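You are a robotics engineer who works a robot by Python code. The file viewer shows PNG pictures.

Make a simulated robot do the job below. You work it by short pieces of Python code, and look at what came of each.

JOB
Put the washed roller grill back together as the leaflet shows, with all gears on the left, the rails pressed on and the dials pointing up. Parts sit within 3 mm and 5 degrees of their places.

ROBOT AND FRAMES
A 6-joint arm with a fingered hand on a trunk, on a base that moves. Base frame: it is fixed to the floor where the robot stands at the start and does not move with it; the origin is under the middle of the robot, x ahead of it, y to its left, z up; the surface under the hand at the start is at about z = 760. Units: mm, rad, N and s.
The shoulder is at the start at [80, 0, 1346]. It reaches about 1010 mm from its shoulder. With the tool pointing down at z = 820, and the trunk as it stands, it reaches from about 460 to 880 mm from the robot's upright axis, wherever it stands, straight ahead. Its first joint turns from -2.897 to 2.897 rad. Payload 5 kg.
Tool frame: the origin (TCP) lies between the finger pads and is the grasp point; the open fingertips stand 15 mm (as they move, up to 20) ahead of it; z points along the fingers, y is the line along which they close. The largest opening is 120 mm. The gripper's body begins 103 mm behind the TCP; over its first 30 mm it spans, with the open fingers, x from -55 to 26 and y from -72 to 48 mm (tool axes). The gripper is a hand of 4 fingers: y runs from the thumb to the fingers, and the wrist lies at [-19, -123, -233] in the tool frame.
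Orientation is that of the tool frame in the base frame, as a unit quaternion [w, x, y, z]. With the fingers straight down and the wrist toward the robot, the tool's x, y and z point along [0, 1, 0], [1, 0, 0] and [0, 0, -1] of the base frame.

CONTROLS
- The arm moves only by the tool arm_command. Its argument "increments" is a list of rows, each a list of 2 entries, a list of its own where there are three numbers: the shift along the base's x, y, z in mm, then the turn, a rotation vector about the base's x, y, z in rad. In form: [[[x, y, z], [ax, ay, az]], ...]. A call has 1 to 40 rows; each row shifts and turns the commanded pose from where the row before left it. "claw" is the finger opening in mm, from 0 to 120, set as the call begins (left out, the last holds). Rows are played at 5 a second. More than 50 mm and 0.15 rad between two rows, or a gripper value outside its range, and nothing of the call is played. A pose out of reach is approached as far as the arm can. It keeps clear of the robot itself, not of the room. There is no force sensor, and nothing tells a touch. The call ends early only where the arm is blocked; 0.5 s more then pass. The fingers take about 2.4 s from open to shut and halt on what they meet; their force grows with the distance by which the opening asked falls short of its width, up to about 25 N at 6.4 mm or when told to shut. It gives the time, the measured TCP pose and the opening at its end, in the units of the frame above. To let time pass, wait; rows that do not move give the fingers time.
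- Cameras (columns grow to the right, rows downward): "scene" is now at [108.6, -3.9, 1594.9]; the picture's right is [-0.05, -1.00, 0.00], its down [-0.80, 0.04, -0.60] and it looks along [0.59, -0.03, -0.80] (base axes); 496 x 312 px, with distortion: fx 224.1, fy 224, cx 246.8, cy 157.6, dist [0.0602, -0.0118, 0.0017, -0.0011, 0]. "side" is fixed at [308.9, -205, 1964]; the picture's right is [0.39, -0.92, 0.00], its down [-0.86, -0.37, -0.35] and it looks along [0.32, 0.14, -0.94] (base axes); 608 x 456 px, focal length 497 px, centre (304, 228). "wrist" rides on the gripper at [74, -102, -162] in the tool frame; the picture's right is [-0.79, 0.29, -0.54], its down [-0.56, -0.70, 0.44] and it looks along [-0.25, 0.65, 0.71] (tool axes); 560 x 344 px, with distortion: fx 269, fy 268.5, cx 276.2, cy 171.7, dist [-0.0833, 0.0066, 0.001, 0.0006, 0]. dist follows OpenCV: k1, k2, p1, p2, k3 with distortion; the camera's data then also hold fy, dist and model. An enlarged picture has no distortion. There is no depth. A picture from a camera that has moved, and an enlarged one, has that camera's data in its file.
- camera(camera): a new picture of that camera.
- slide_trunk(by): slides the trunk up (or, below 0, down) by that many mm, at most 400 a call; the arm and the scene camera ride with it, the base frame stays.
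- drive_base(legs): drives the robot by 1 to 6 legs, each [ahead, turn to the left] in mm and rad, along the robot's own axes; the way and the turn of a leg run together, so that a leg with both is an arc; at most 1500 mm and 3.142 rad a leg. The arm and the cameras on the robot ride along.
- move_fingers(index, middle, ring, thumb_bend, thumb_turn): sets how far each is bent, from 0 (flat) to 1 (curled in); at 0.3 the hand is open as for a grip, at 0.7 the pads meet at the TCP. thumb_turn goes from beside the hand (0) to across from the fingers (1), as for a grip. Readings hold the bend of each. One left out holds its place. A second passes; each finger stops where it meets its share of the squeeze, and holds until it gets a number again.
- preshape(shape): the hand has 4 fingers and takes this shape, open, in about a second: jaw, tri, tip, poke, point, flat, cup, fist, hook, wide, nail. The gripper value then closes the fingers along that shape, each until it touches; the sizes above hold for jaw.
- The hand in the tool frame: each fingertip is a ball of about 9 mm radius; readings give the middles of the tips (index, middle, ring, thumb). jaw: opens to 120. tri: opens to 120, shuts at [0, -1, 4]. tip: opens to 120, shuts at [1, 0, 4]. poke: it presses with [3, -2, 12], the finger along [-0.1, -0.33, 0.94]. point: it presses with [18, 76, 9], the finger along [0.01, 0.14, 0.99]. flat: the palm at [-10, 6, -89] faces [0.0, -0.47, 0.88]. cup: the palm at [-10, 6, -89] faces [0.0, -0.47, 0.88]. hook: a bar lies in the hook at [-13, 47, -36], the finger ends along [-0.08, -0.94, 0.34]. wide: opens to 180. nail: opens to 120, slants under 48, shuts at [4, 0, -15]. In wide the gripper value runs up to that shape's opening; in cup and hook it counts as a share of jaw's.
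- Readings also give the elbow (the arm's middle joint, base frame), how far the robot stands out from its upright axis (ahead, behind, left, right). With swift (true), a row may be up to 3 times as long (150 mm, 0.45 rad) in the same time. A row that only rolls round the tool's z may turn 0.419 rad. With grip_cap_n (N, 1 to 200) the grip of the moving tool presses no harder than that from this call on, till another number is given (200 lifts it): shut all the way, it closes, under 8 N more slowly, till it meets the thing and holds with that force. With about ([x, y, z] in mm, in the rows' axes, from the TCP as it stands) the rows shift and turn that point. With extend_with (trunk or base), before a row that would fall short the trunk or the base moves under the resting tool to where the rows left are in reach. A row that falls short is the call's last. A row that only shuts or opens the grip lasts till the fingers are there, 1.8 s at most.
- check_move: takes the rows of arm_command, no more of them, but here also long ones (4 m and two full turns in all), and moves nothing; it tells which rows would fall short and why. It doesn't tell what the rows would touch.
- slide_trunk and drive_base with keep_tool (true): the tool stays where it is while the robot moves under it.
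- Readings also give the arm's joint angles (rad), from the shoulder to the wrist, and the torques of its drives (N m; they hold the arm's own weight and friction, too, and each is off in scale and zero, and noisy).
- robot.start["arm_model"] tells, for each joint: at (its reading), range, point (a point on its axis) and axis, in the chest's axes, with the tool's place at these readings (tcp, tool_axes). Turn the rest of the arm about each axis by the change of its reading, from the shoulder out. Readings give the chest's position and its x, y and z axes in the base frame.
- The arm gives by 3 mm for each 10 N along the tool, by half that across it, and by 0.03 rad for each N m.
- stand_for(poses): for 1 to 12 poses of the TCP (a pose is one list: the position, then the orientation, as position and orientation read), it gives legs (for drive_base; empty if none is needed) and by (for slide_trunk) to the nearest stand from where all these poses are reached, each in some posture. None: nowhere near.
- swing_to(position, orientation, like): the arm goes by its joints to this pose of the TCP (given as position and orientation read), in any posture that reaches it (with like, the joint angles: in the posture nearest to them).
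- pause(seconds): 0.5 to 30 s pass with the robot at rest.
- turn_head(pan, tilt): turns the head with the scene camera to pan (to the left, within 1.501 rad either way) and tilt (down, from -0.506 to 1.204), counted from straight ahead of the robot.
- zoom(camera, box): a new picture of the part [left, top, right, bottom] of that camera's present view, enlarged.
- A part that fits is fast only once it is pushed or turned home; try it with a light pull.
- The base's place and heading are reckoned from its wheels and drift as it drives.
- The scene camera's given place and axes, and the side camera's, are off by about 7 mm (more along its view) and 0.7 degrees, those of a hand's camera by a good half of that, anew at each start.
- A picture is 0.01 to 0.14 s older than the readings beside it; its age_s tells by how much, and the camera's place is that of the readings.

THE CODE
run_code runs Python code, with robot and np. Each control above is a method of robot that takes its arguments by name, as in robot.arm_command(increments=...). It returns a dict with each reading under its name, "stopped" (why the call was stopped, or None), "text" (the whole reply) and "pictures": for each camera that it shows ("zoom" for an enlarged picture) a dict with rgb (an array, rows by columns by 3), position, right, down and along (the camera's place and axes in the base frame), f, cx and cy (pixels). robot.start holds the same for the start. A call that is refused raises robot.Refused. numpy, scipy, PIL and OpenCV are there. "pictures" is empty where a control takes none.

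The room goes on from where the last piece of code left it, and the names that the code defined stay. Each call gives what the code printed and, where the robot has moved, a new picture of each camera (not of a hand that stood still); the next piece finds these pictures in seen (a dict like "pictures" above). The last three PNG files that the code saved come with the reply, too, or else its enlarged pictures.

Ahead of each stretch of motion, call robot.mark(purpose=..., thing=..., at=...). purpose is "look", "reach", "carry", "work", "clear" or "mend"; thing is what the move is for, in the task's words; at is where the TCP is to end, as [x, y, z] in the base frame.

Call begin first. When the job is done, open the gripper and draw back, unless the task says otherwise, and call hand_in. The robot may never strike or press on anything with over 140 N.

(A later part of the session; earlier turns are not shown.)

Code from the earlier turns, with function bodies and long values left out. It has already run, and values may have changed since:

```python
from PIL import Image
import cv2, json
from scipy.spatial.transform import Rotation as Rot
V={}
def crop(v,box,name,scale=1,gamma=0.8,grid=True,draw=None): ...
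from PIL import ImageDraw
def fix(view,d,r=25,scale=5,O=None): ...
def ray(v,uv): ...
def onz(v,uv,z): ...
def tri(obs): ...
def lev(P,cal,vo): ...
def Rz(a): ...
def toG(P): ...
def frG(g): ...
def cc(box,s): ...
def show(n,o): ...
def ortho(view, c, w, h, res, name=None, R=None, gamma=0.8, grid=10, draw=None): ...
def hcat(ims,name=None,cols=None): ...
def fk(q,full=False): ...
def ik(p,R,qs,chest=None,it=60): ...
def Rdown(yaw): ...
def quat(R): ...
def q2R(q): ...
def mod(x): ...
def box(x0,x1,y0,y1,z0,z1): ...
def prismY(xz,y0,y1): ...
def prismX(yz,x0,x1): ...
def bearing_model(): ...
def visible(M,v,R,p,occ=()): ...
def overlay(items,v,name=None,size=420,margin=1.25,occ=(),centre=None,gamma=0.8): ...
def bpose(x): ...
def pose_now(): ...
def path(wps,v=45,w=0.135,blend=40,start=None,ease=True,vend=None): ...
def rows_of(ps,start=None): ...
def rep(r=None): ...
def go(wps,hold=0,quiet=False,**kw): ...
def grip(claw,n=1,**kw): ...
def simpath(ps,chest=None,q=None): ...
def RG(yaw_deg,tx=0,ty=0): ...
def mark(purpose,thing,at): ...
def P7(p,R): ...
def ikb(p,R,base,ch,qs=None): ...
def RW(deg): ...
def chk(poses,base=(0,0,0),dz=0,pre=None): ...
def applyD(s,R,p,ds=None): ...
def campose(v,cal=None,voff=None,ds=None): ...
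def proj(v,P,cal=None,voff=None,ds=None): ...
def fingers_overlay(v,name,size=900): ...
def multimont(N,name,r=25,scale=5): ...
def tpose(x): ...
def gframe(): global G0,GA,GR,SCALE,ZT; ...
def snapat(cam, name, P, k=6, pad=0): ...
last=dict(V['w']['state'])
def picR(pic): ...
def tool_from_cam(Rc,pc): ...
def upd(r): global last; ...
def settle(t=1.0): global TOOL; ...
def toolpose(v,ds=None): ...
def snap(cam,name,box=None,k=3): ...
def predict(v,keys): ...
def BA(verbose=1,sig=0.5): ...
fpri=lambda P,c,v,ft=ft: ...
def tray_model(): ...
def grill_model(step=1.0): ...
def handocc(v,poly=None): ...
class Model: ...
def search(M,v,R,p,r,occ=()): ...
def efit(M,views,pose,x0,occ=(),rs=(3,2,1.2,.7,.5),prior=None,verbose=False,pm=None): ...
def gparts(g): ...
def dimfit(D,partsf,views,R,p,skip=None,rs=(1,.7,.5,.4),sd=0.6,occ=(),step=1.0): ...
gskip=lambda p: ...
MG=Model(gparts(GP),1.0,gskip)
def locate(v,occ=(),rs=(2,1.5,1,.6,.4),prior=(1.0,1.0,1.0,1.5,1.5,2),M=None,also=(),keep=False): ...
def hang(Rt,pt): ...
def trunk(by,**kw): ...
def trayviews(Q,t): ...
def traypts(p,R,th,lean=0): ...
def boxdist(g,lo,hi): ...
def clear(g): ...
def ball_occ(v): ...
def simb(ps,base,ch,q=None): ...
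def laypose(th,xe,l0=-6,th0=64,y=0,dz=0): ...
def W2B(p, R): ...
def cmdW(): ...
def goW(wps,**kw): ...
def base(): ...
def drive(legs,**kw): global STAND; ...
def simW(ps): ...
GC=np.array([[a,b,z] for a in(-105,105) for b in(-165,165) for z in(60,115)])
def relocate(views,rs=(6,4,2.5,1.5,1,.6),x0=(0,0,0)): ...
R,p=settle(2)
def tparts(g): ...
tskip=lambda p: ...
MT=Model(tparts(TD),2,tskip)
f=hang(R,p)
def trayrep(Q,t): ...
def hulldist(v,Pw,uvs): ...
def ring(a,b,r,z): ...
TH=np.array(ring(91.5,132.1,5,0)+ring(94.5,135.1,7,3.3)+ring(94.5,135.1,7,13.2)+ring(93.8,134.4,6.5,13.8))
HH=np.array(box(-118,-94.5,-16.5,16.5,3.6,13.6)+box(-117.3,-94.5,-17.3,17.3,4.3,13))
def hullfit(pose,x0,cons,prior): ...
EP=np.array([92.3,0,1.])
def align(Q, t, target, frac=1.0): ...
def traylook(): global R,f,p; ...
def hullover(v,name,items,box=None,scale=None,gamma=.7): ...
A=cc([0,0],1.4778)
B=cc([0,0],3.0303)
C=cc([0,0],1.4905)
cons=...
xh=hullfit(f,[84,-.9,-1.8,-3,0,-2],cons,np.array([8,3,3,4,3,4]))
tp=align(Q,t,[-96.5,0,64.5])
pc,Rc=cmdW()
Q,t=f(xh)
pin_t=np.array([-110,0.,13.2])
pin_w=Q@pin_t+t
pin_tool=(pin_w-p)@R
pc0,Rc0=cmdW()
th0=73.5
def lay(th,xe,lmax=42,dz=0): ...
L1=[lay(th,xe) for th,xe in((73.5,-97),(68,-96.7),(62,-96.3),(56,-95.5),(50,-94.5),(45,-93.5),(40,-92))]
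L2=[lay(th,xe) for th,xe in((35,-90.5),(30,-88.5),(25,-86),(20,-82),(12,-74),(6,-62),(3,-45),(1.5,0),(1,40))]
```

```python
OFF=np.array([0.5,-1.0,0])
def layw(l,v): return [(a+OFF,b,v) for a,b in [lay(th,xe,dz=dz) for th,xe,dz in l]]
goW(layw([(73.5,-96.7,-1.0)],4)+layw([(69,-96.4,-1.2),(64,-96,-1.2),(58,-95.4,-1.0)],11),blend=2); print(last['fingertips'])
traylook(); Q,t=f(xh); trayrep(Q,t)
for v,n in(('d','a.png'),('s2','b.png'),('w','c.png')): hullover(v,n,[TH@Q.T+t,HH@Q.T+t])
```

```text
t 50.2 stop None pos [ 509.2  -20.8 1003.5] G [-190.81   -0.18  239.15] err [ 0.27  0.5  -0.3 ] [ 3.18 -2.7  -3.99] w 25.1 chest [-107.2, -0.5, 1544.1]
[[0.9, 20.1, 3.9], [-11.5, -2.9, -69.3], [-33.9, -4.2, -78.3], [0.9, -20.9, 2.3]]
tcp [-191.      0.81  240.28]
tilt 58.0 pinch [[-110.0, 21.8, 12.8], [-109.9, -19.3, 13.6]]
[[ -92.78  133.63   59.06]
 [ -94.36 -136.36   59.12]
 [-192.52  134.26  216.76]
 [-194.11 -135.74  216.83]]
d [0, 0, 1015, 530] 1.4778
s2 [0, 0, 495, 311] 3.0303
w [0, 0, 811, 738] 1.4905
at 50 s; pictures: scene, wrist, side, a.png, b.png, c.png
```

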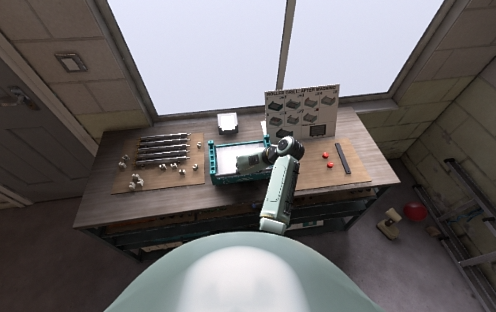

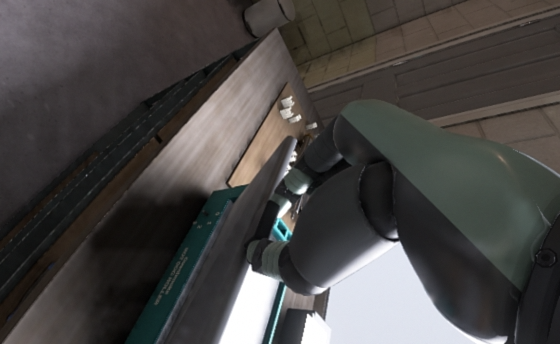

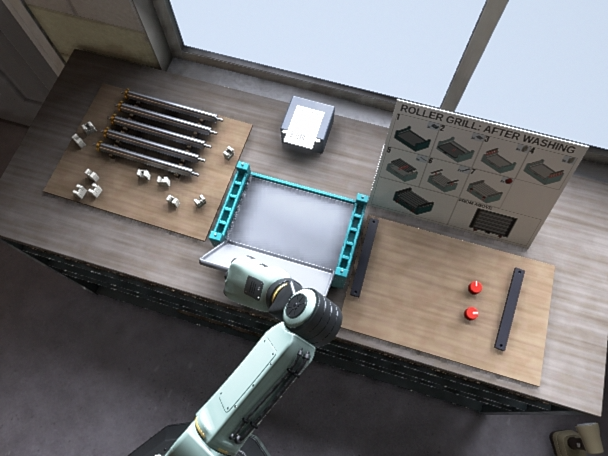

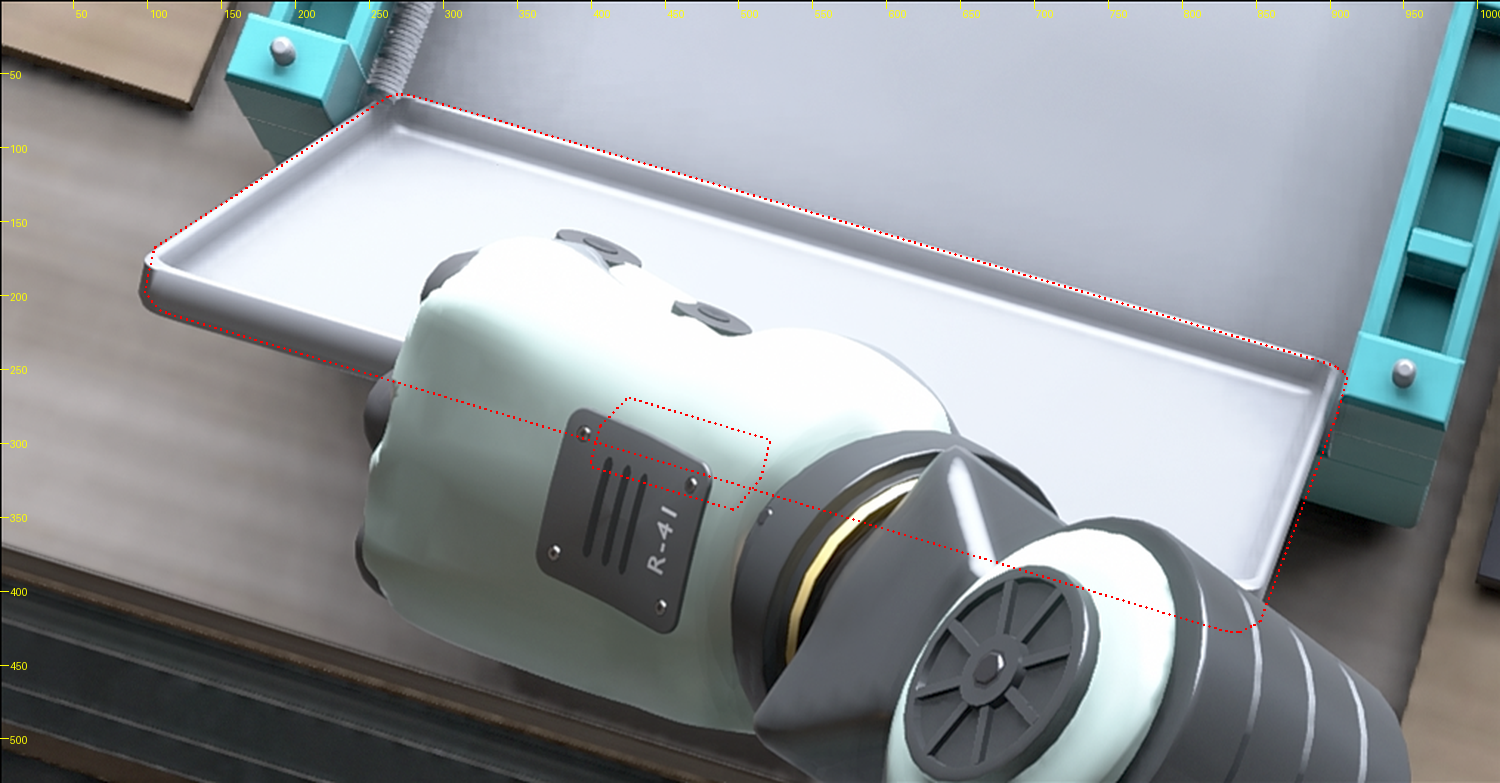

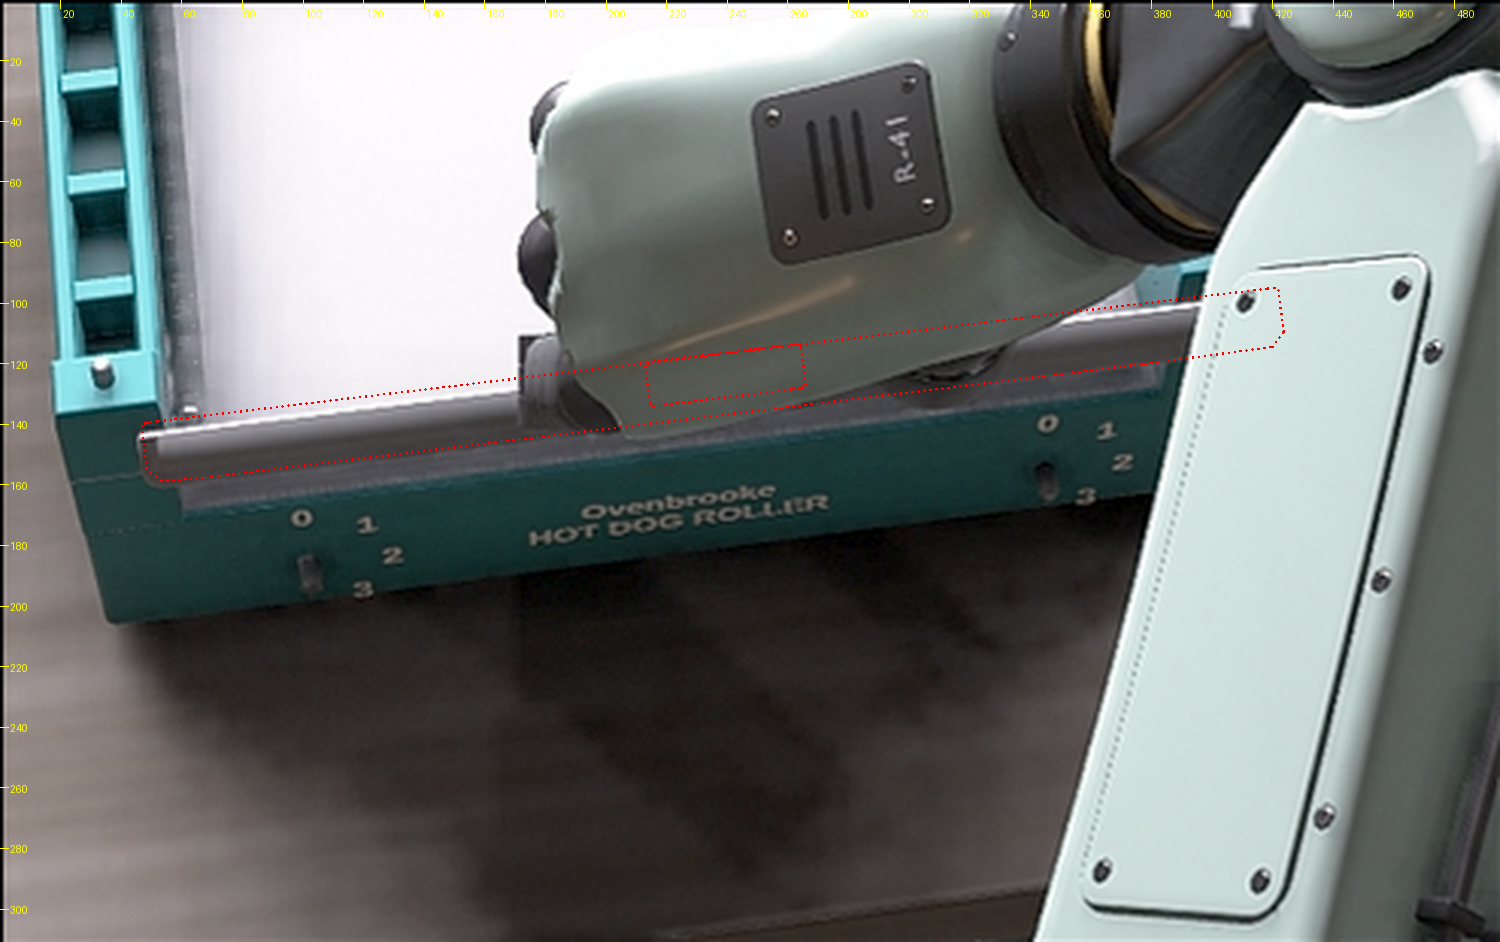

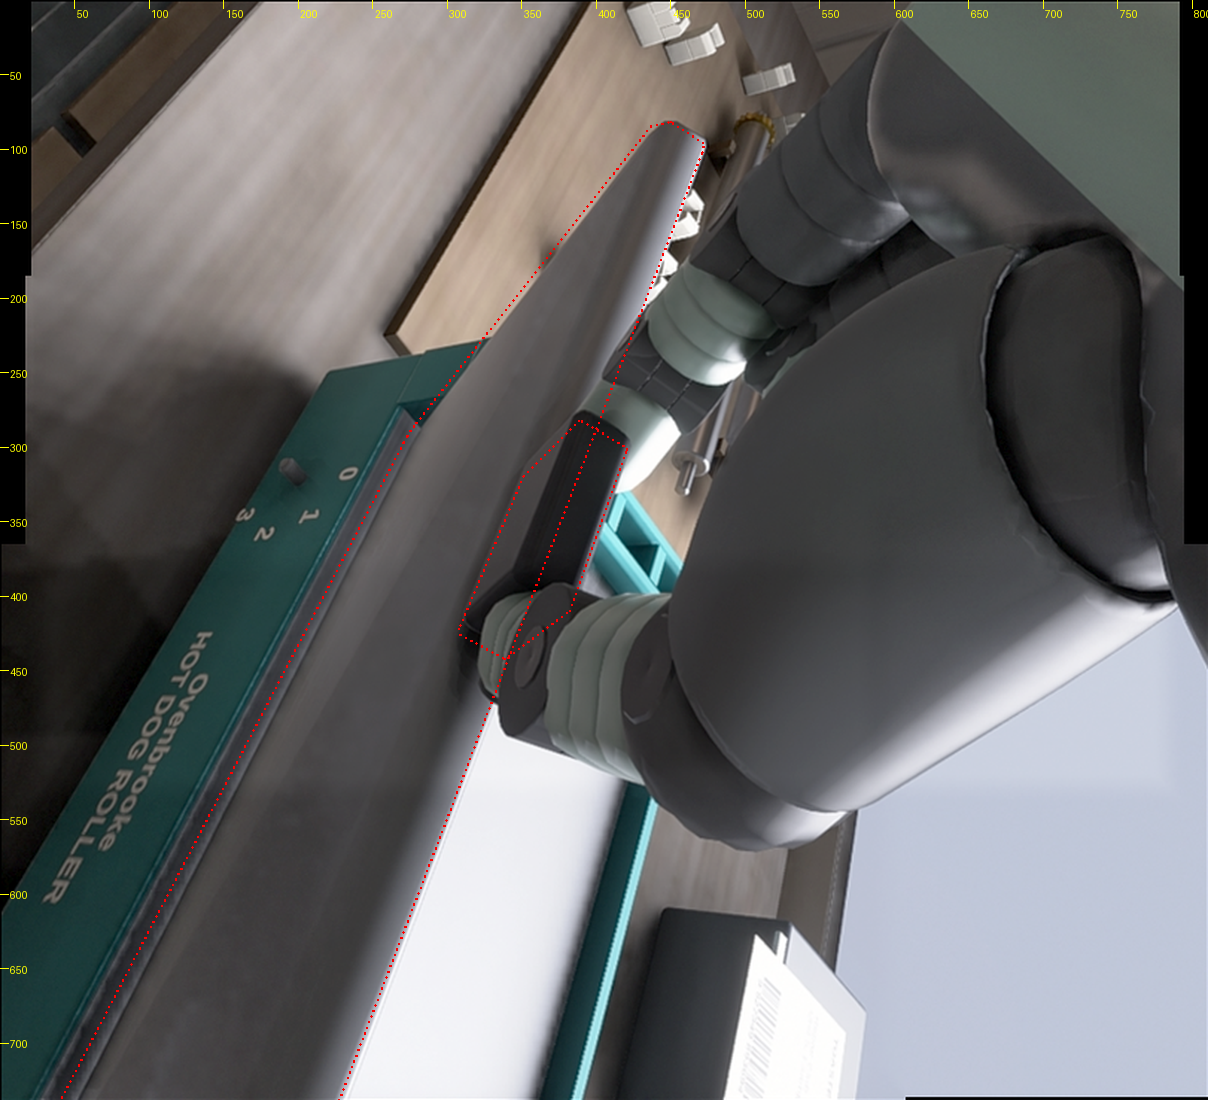

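```python
goW(layw([(50,-94.3,-.8),(42,-92.3,-.6),(35,-90.3,-.5),(28,-87.5,-.5),(21,-83,-.5),(13,-75,-.5),(6,-63,-.5),(3,-48,-.5)],15),blend=6); print(last['fingertips'])
traylook(); xh[0]=xh[0]-(73.5-3-42); Q,t=f(xh); trayrep(Q,t)
for v,n in(('d','a.png'),('w','c.png')): hullover(v,n,[TH@Q.T+t,HH@Q.T+t])
```

```text
t 53.4 stop None pos [452.  -26.5 848.9] G [-248.29    0.18   84.55] err [1.23 0.96 0.12] [3.96 0.75 0.53] w 25.9 chest [-107.4, -0.5, 1544.1]
[[0.9, 20.1, 3.9], [-11.5, -2.9, -69.3], [-33.9, -4.2, -78.3], [0.9, -22.1, 3.2]]
tcp [-250.6     1.47   85.72]
tilt 3.1 pinch [[-108.2, 21.8, 14.4], [-107.0, -20.4, 14.5]]
[[ -49.17  134.57   58.85]
 [ -49.73 -135.42   58.05]
 [-235.54  134.93   68.07]
 [-236.11 -135.06   67.27]]
d [0, 0, 1015, 530] 1.4778
w [0, 0, 811, 738] 1.4905
at 53 s; pictures: scene, wrist, side, a.png, c.png
```

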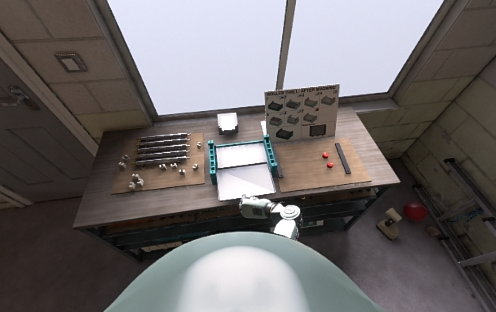

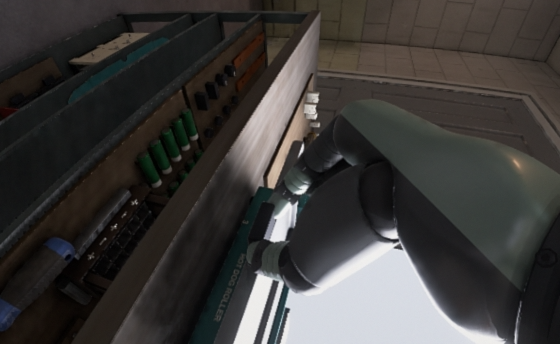

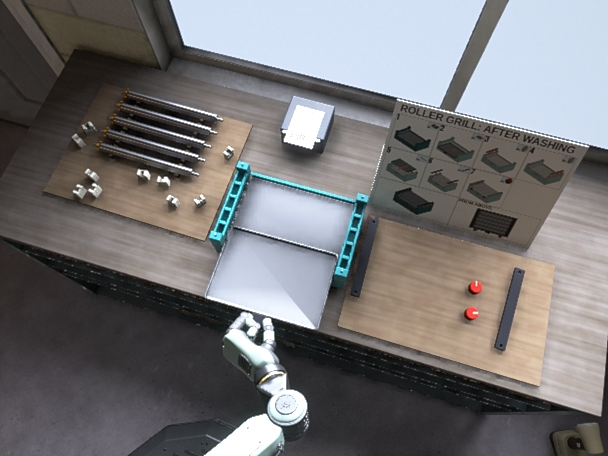

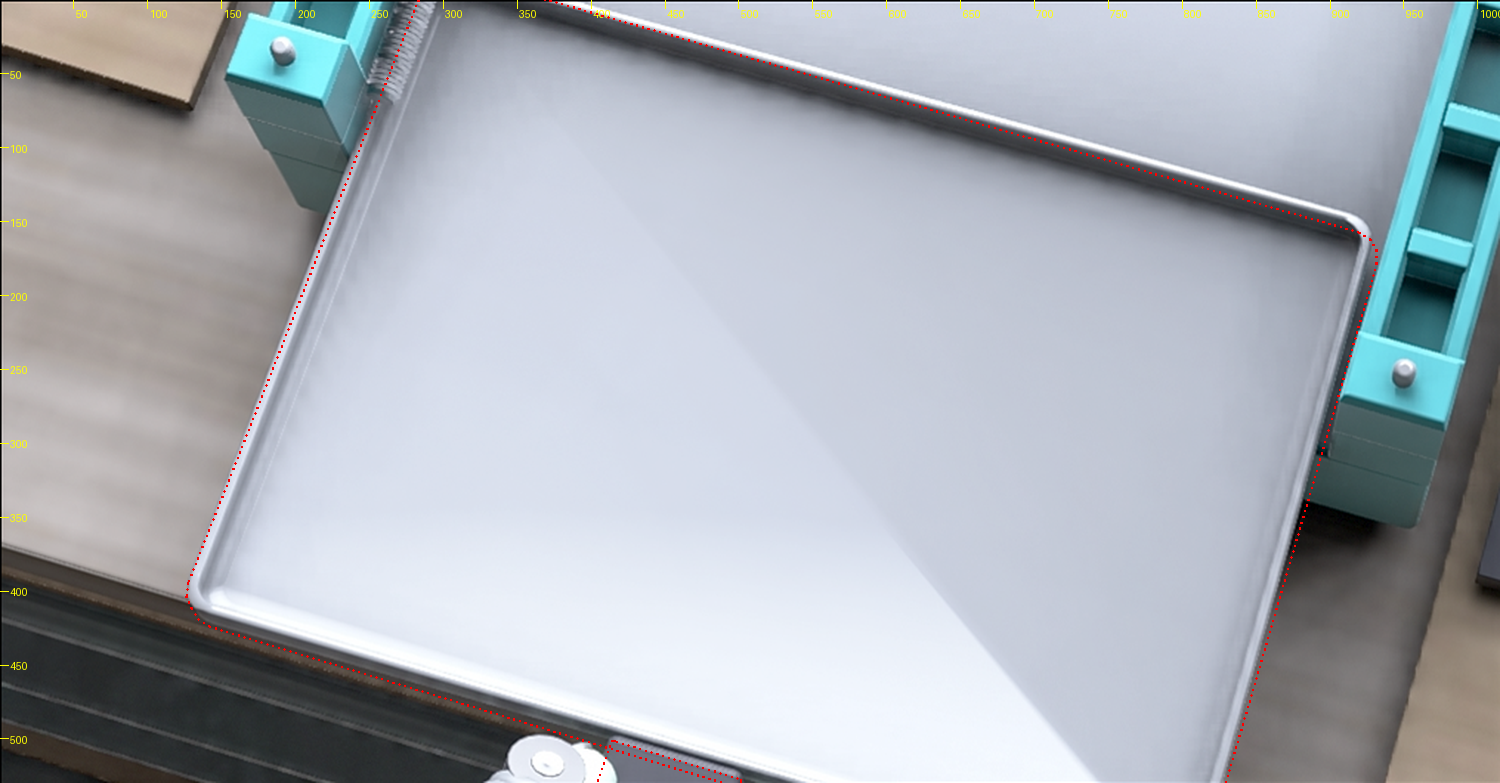

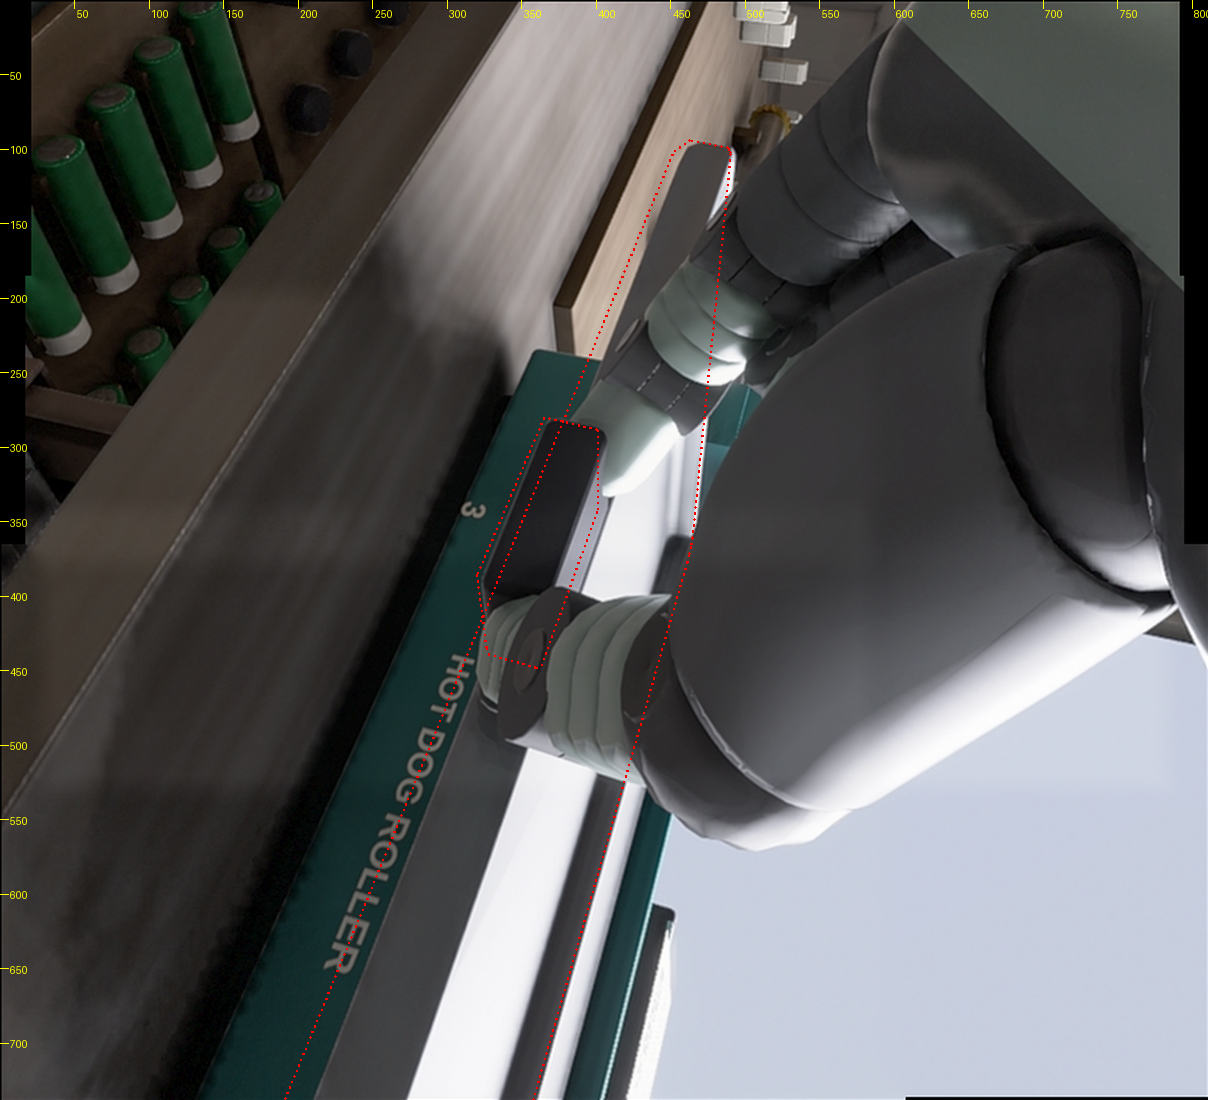

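```python
snap('side','leaf',[445,190,546,266],k=6)
crop('leaf',[130,90,470,320],'a.png',4.2,gamma=.45); crop('wrist4',[640,0,840,150],'b.png',6,gamma=.45)
for v in('side0','scene0'): pass
hcat([ortho(v,frG([95,0,74]),60,50,12,R=GR,gamma=.6) for v in('side0','scene0')],'c.png');
```

```text
at 53 s; pictures: a.png, b.png, c.png
```

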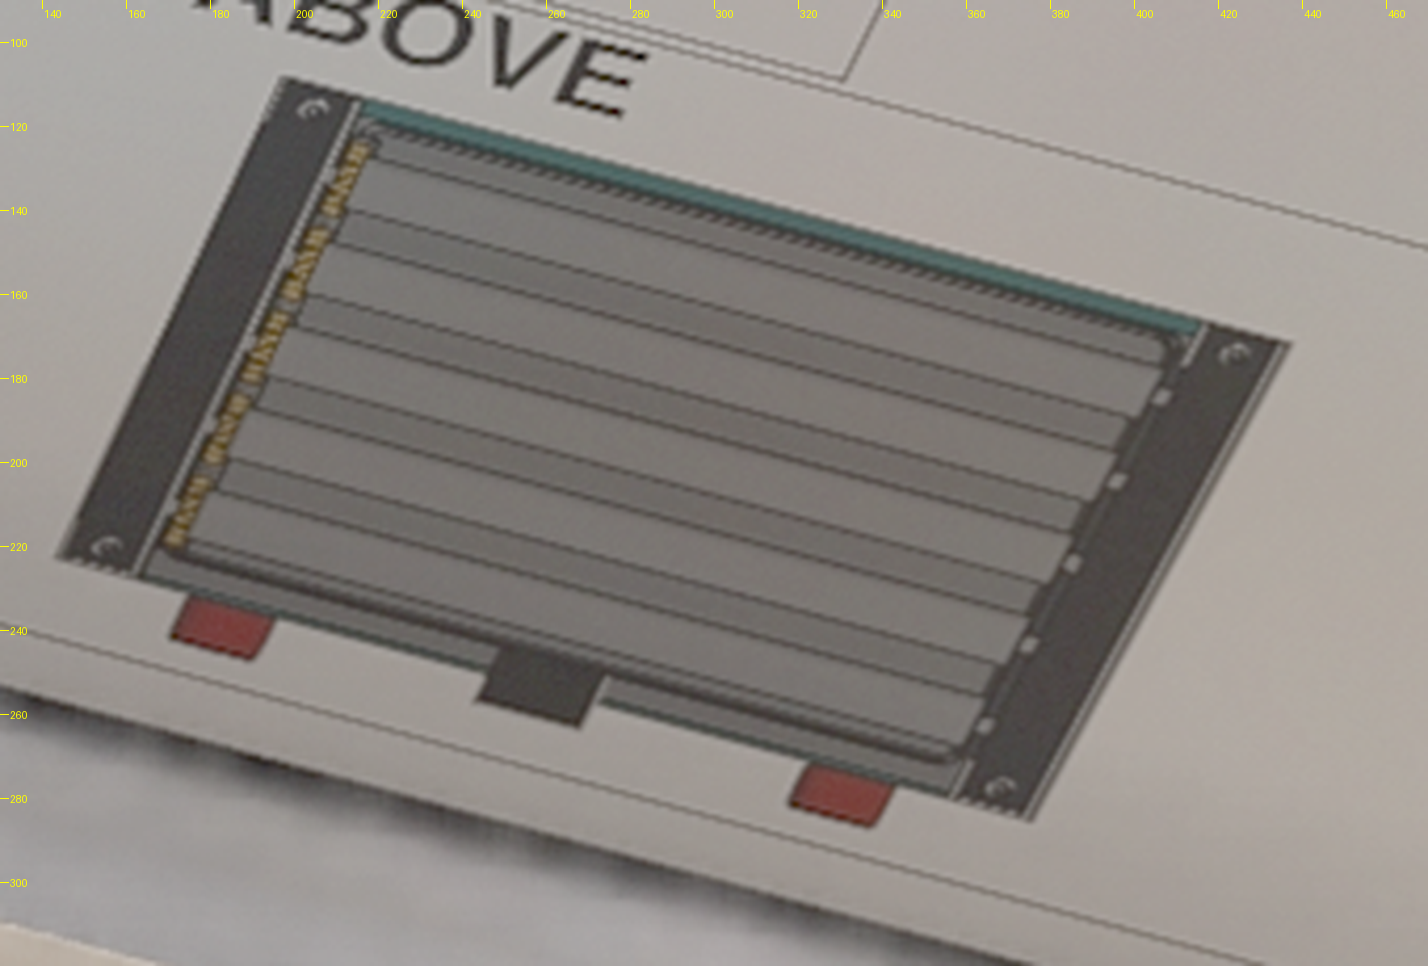

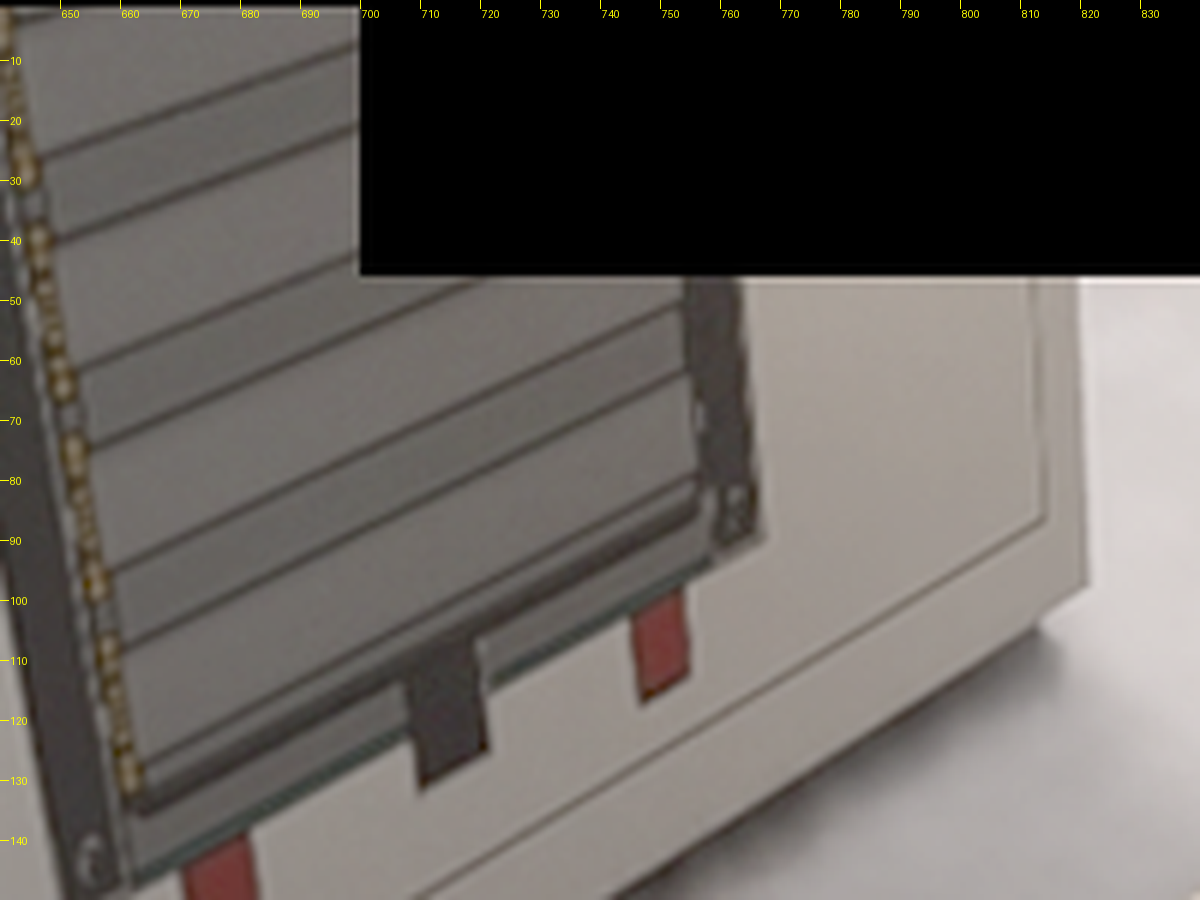

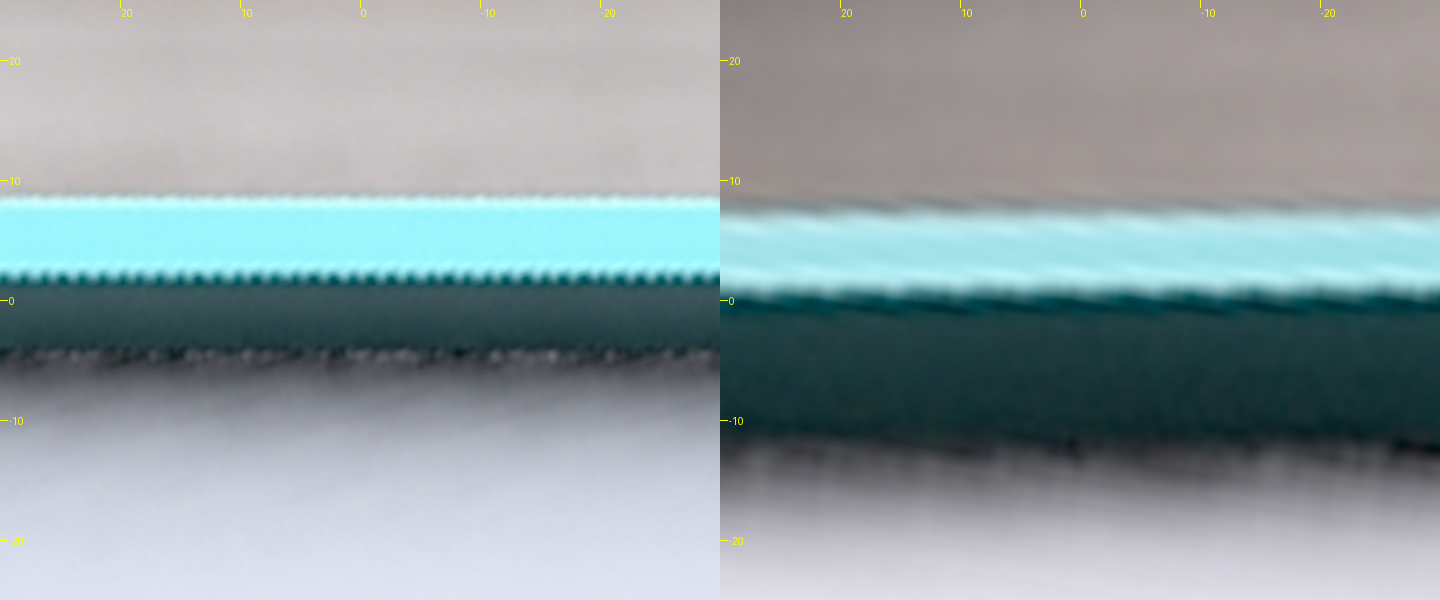

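```python
A=cc([130,90],4.2); src=np.float32([A(314,108),A(1236,353),A(1001,789),A(108,547)])-0.5
res=4; W,H=360*res,270*res
dst=np.float32([[W/2-y*res,H/2-x*res-40] for x,y in((95,151),(95,-151),(-95,-151),(-95,151))])-0.5
im=cv2.warpPerspective(V['leaf']['rgb'],cv2.getPerspectiveTransform(src,dst),(W,H),flags=cv2.INTER_CUBIC)
im=Image.fromarray((255*(im/255.)**.45).astype(np.uint8)); d=ImageDraw.Draw(im)
for x in range(-140,121,10):
    Y=H/2-x*res-40
    for X in(0,W/2-100,W/2+340): d.line([X,Y,X+12,Y],fill=(255,255,0)); d.text((X+14,Y-5),str(x),fill=(255,255,0))
for y in range(-170,171,20): X=W/2-y*res; d.line([X,0,X,10],fill=(255,255,0)); d.text((X,12),str(y),fill=(255,255,0))
im.save('a.png')
```

```text
at 53 s; pictures: a.png
```

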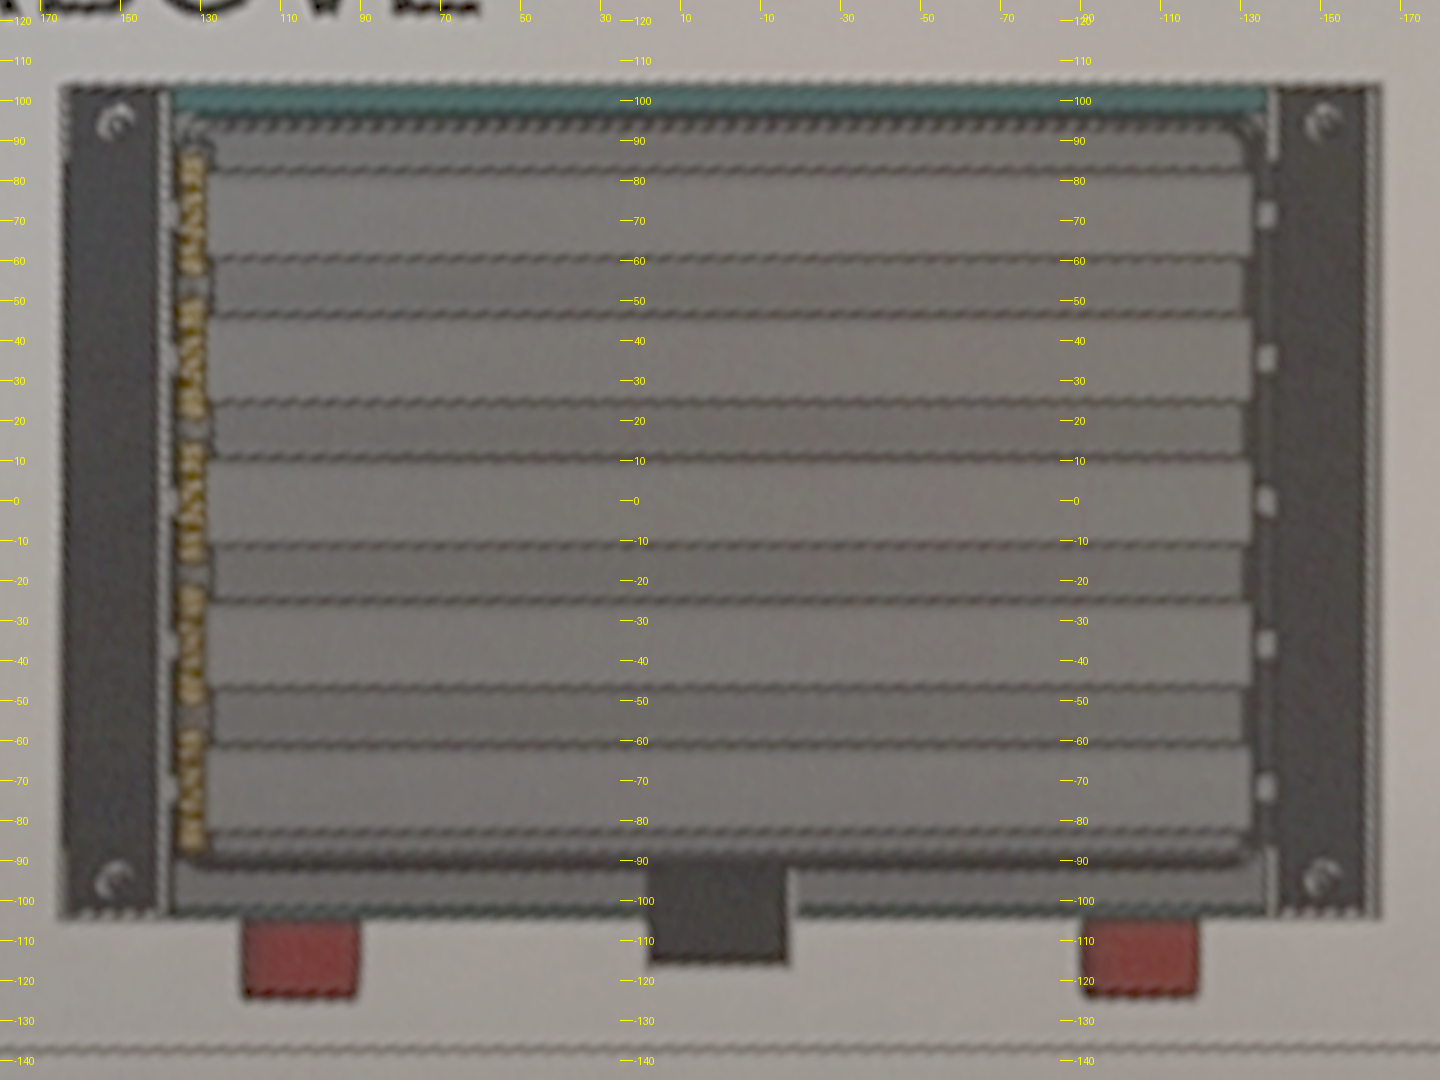

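```python
def lw(th,xe,lmax,v,dz=-.5): a,b=lay(th,xe,lmax,dz); return (a+OFF+GR@[0,-.7,0],b,v)
wps=[lw(1.5,-10,42,22),lw(.6,35,38,25),lw(.3,85,30,20)]
print(simW(path([W2B(w[0],w[1])+(w[2],) for w in wps])))
goW(wps,blend=15); print(last['fingertips'])
R,p=settle(); print(toG(p))
snapat('side','d',frG(GC),k=6,pad=4); snapat('scene','s',frG(GC),pad=3)
def tflat(x): return GR@Rz(x[2]*1e-3),frG([x[0],x[1],58.6])
occG=(MG,GR,G0)
x=efit(MT,['d','s'],tflat,[-4,0,0],occ=[occG],rs=(4,3,2,1.2,.7),verbose=True); print(x)
hullover('d','a.png',[TH@tflat(x)[0].T+tflat(x)[1]]);
```

```text
(array([0.13, 0.13, 0.14, 0.18, 0.21, 0.25, 0.28, 0.29]), np.float64(1140.1225336387715), array([ 0.31,  0.48,  0.  ,  0.67,  1.03, -1.13, -2.72]))
t 55.4 stop None pos [582.2 -14.4 840.4] G [-117.54   -1.51   76.05] err [-0.64 -0.22  0.76] [ 6.12 -0.33 -2.7 ] w 26.0 chest [-107.9, -0.3, 1544.1]
[[0.9, 20.1, 3.9], [-11.5, -2.9, -69.3], [-33.9, -4.2, -78.3], [-0.1, -21.4, 2.7]]
[-119.32    0.54   76.4 ]
med 0.073 n 577 q 0.13 sd [0.08 0.1  1.02]
[-7.69 -2.27 14.99]
d [0, 0, 1013, 786] 1.3995
at 55 s; pictures: scene, wrist, side, a.png
```

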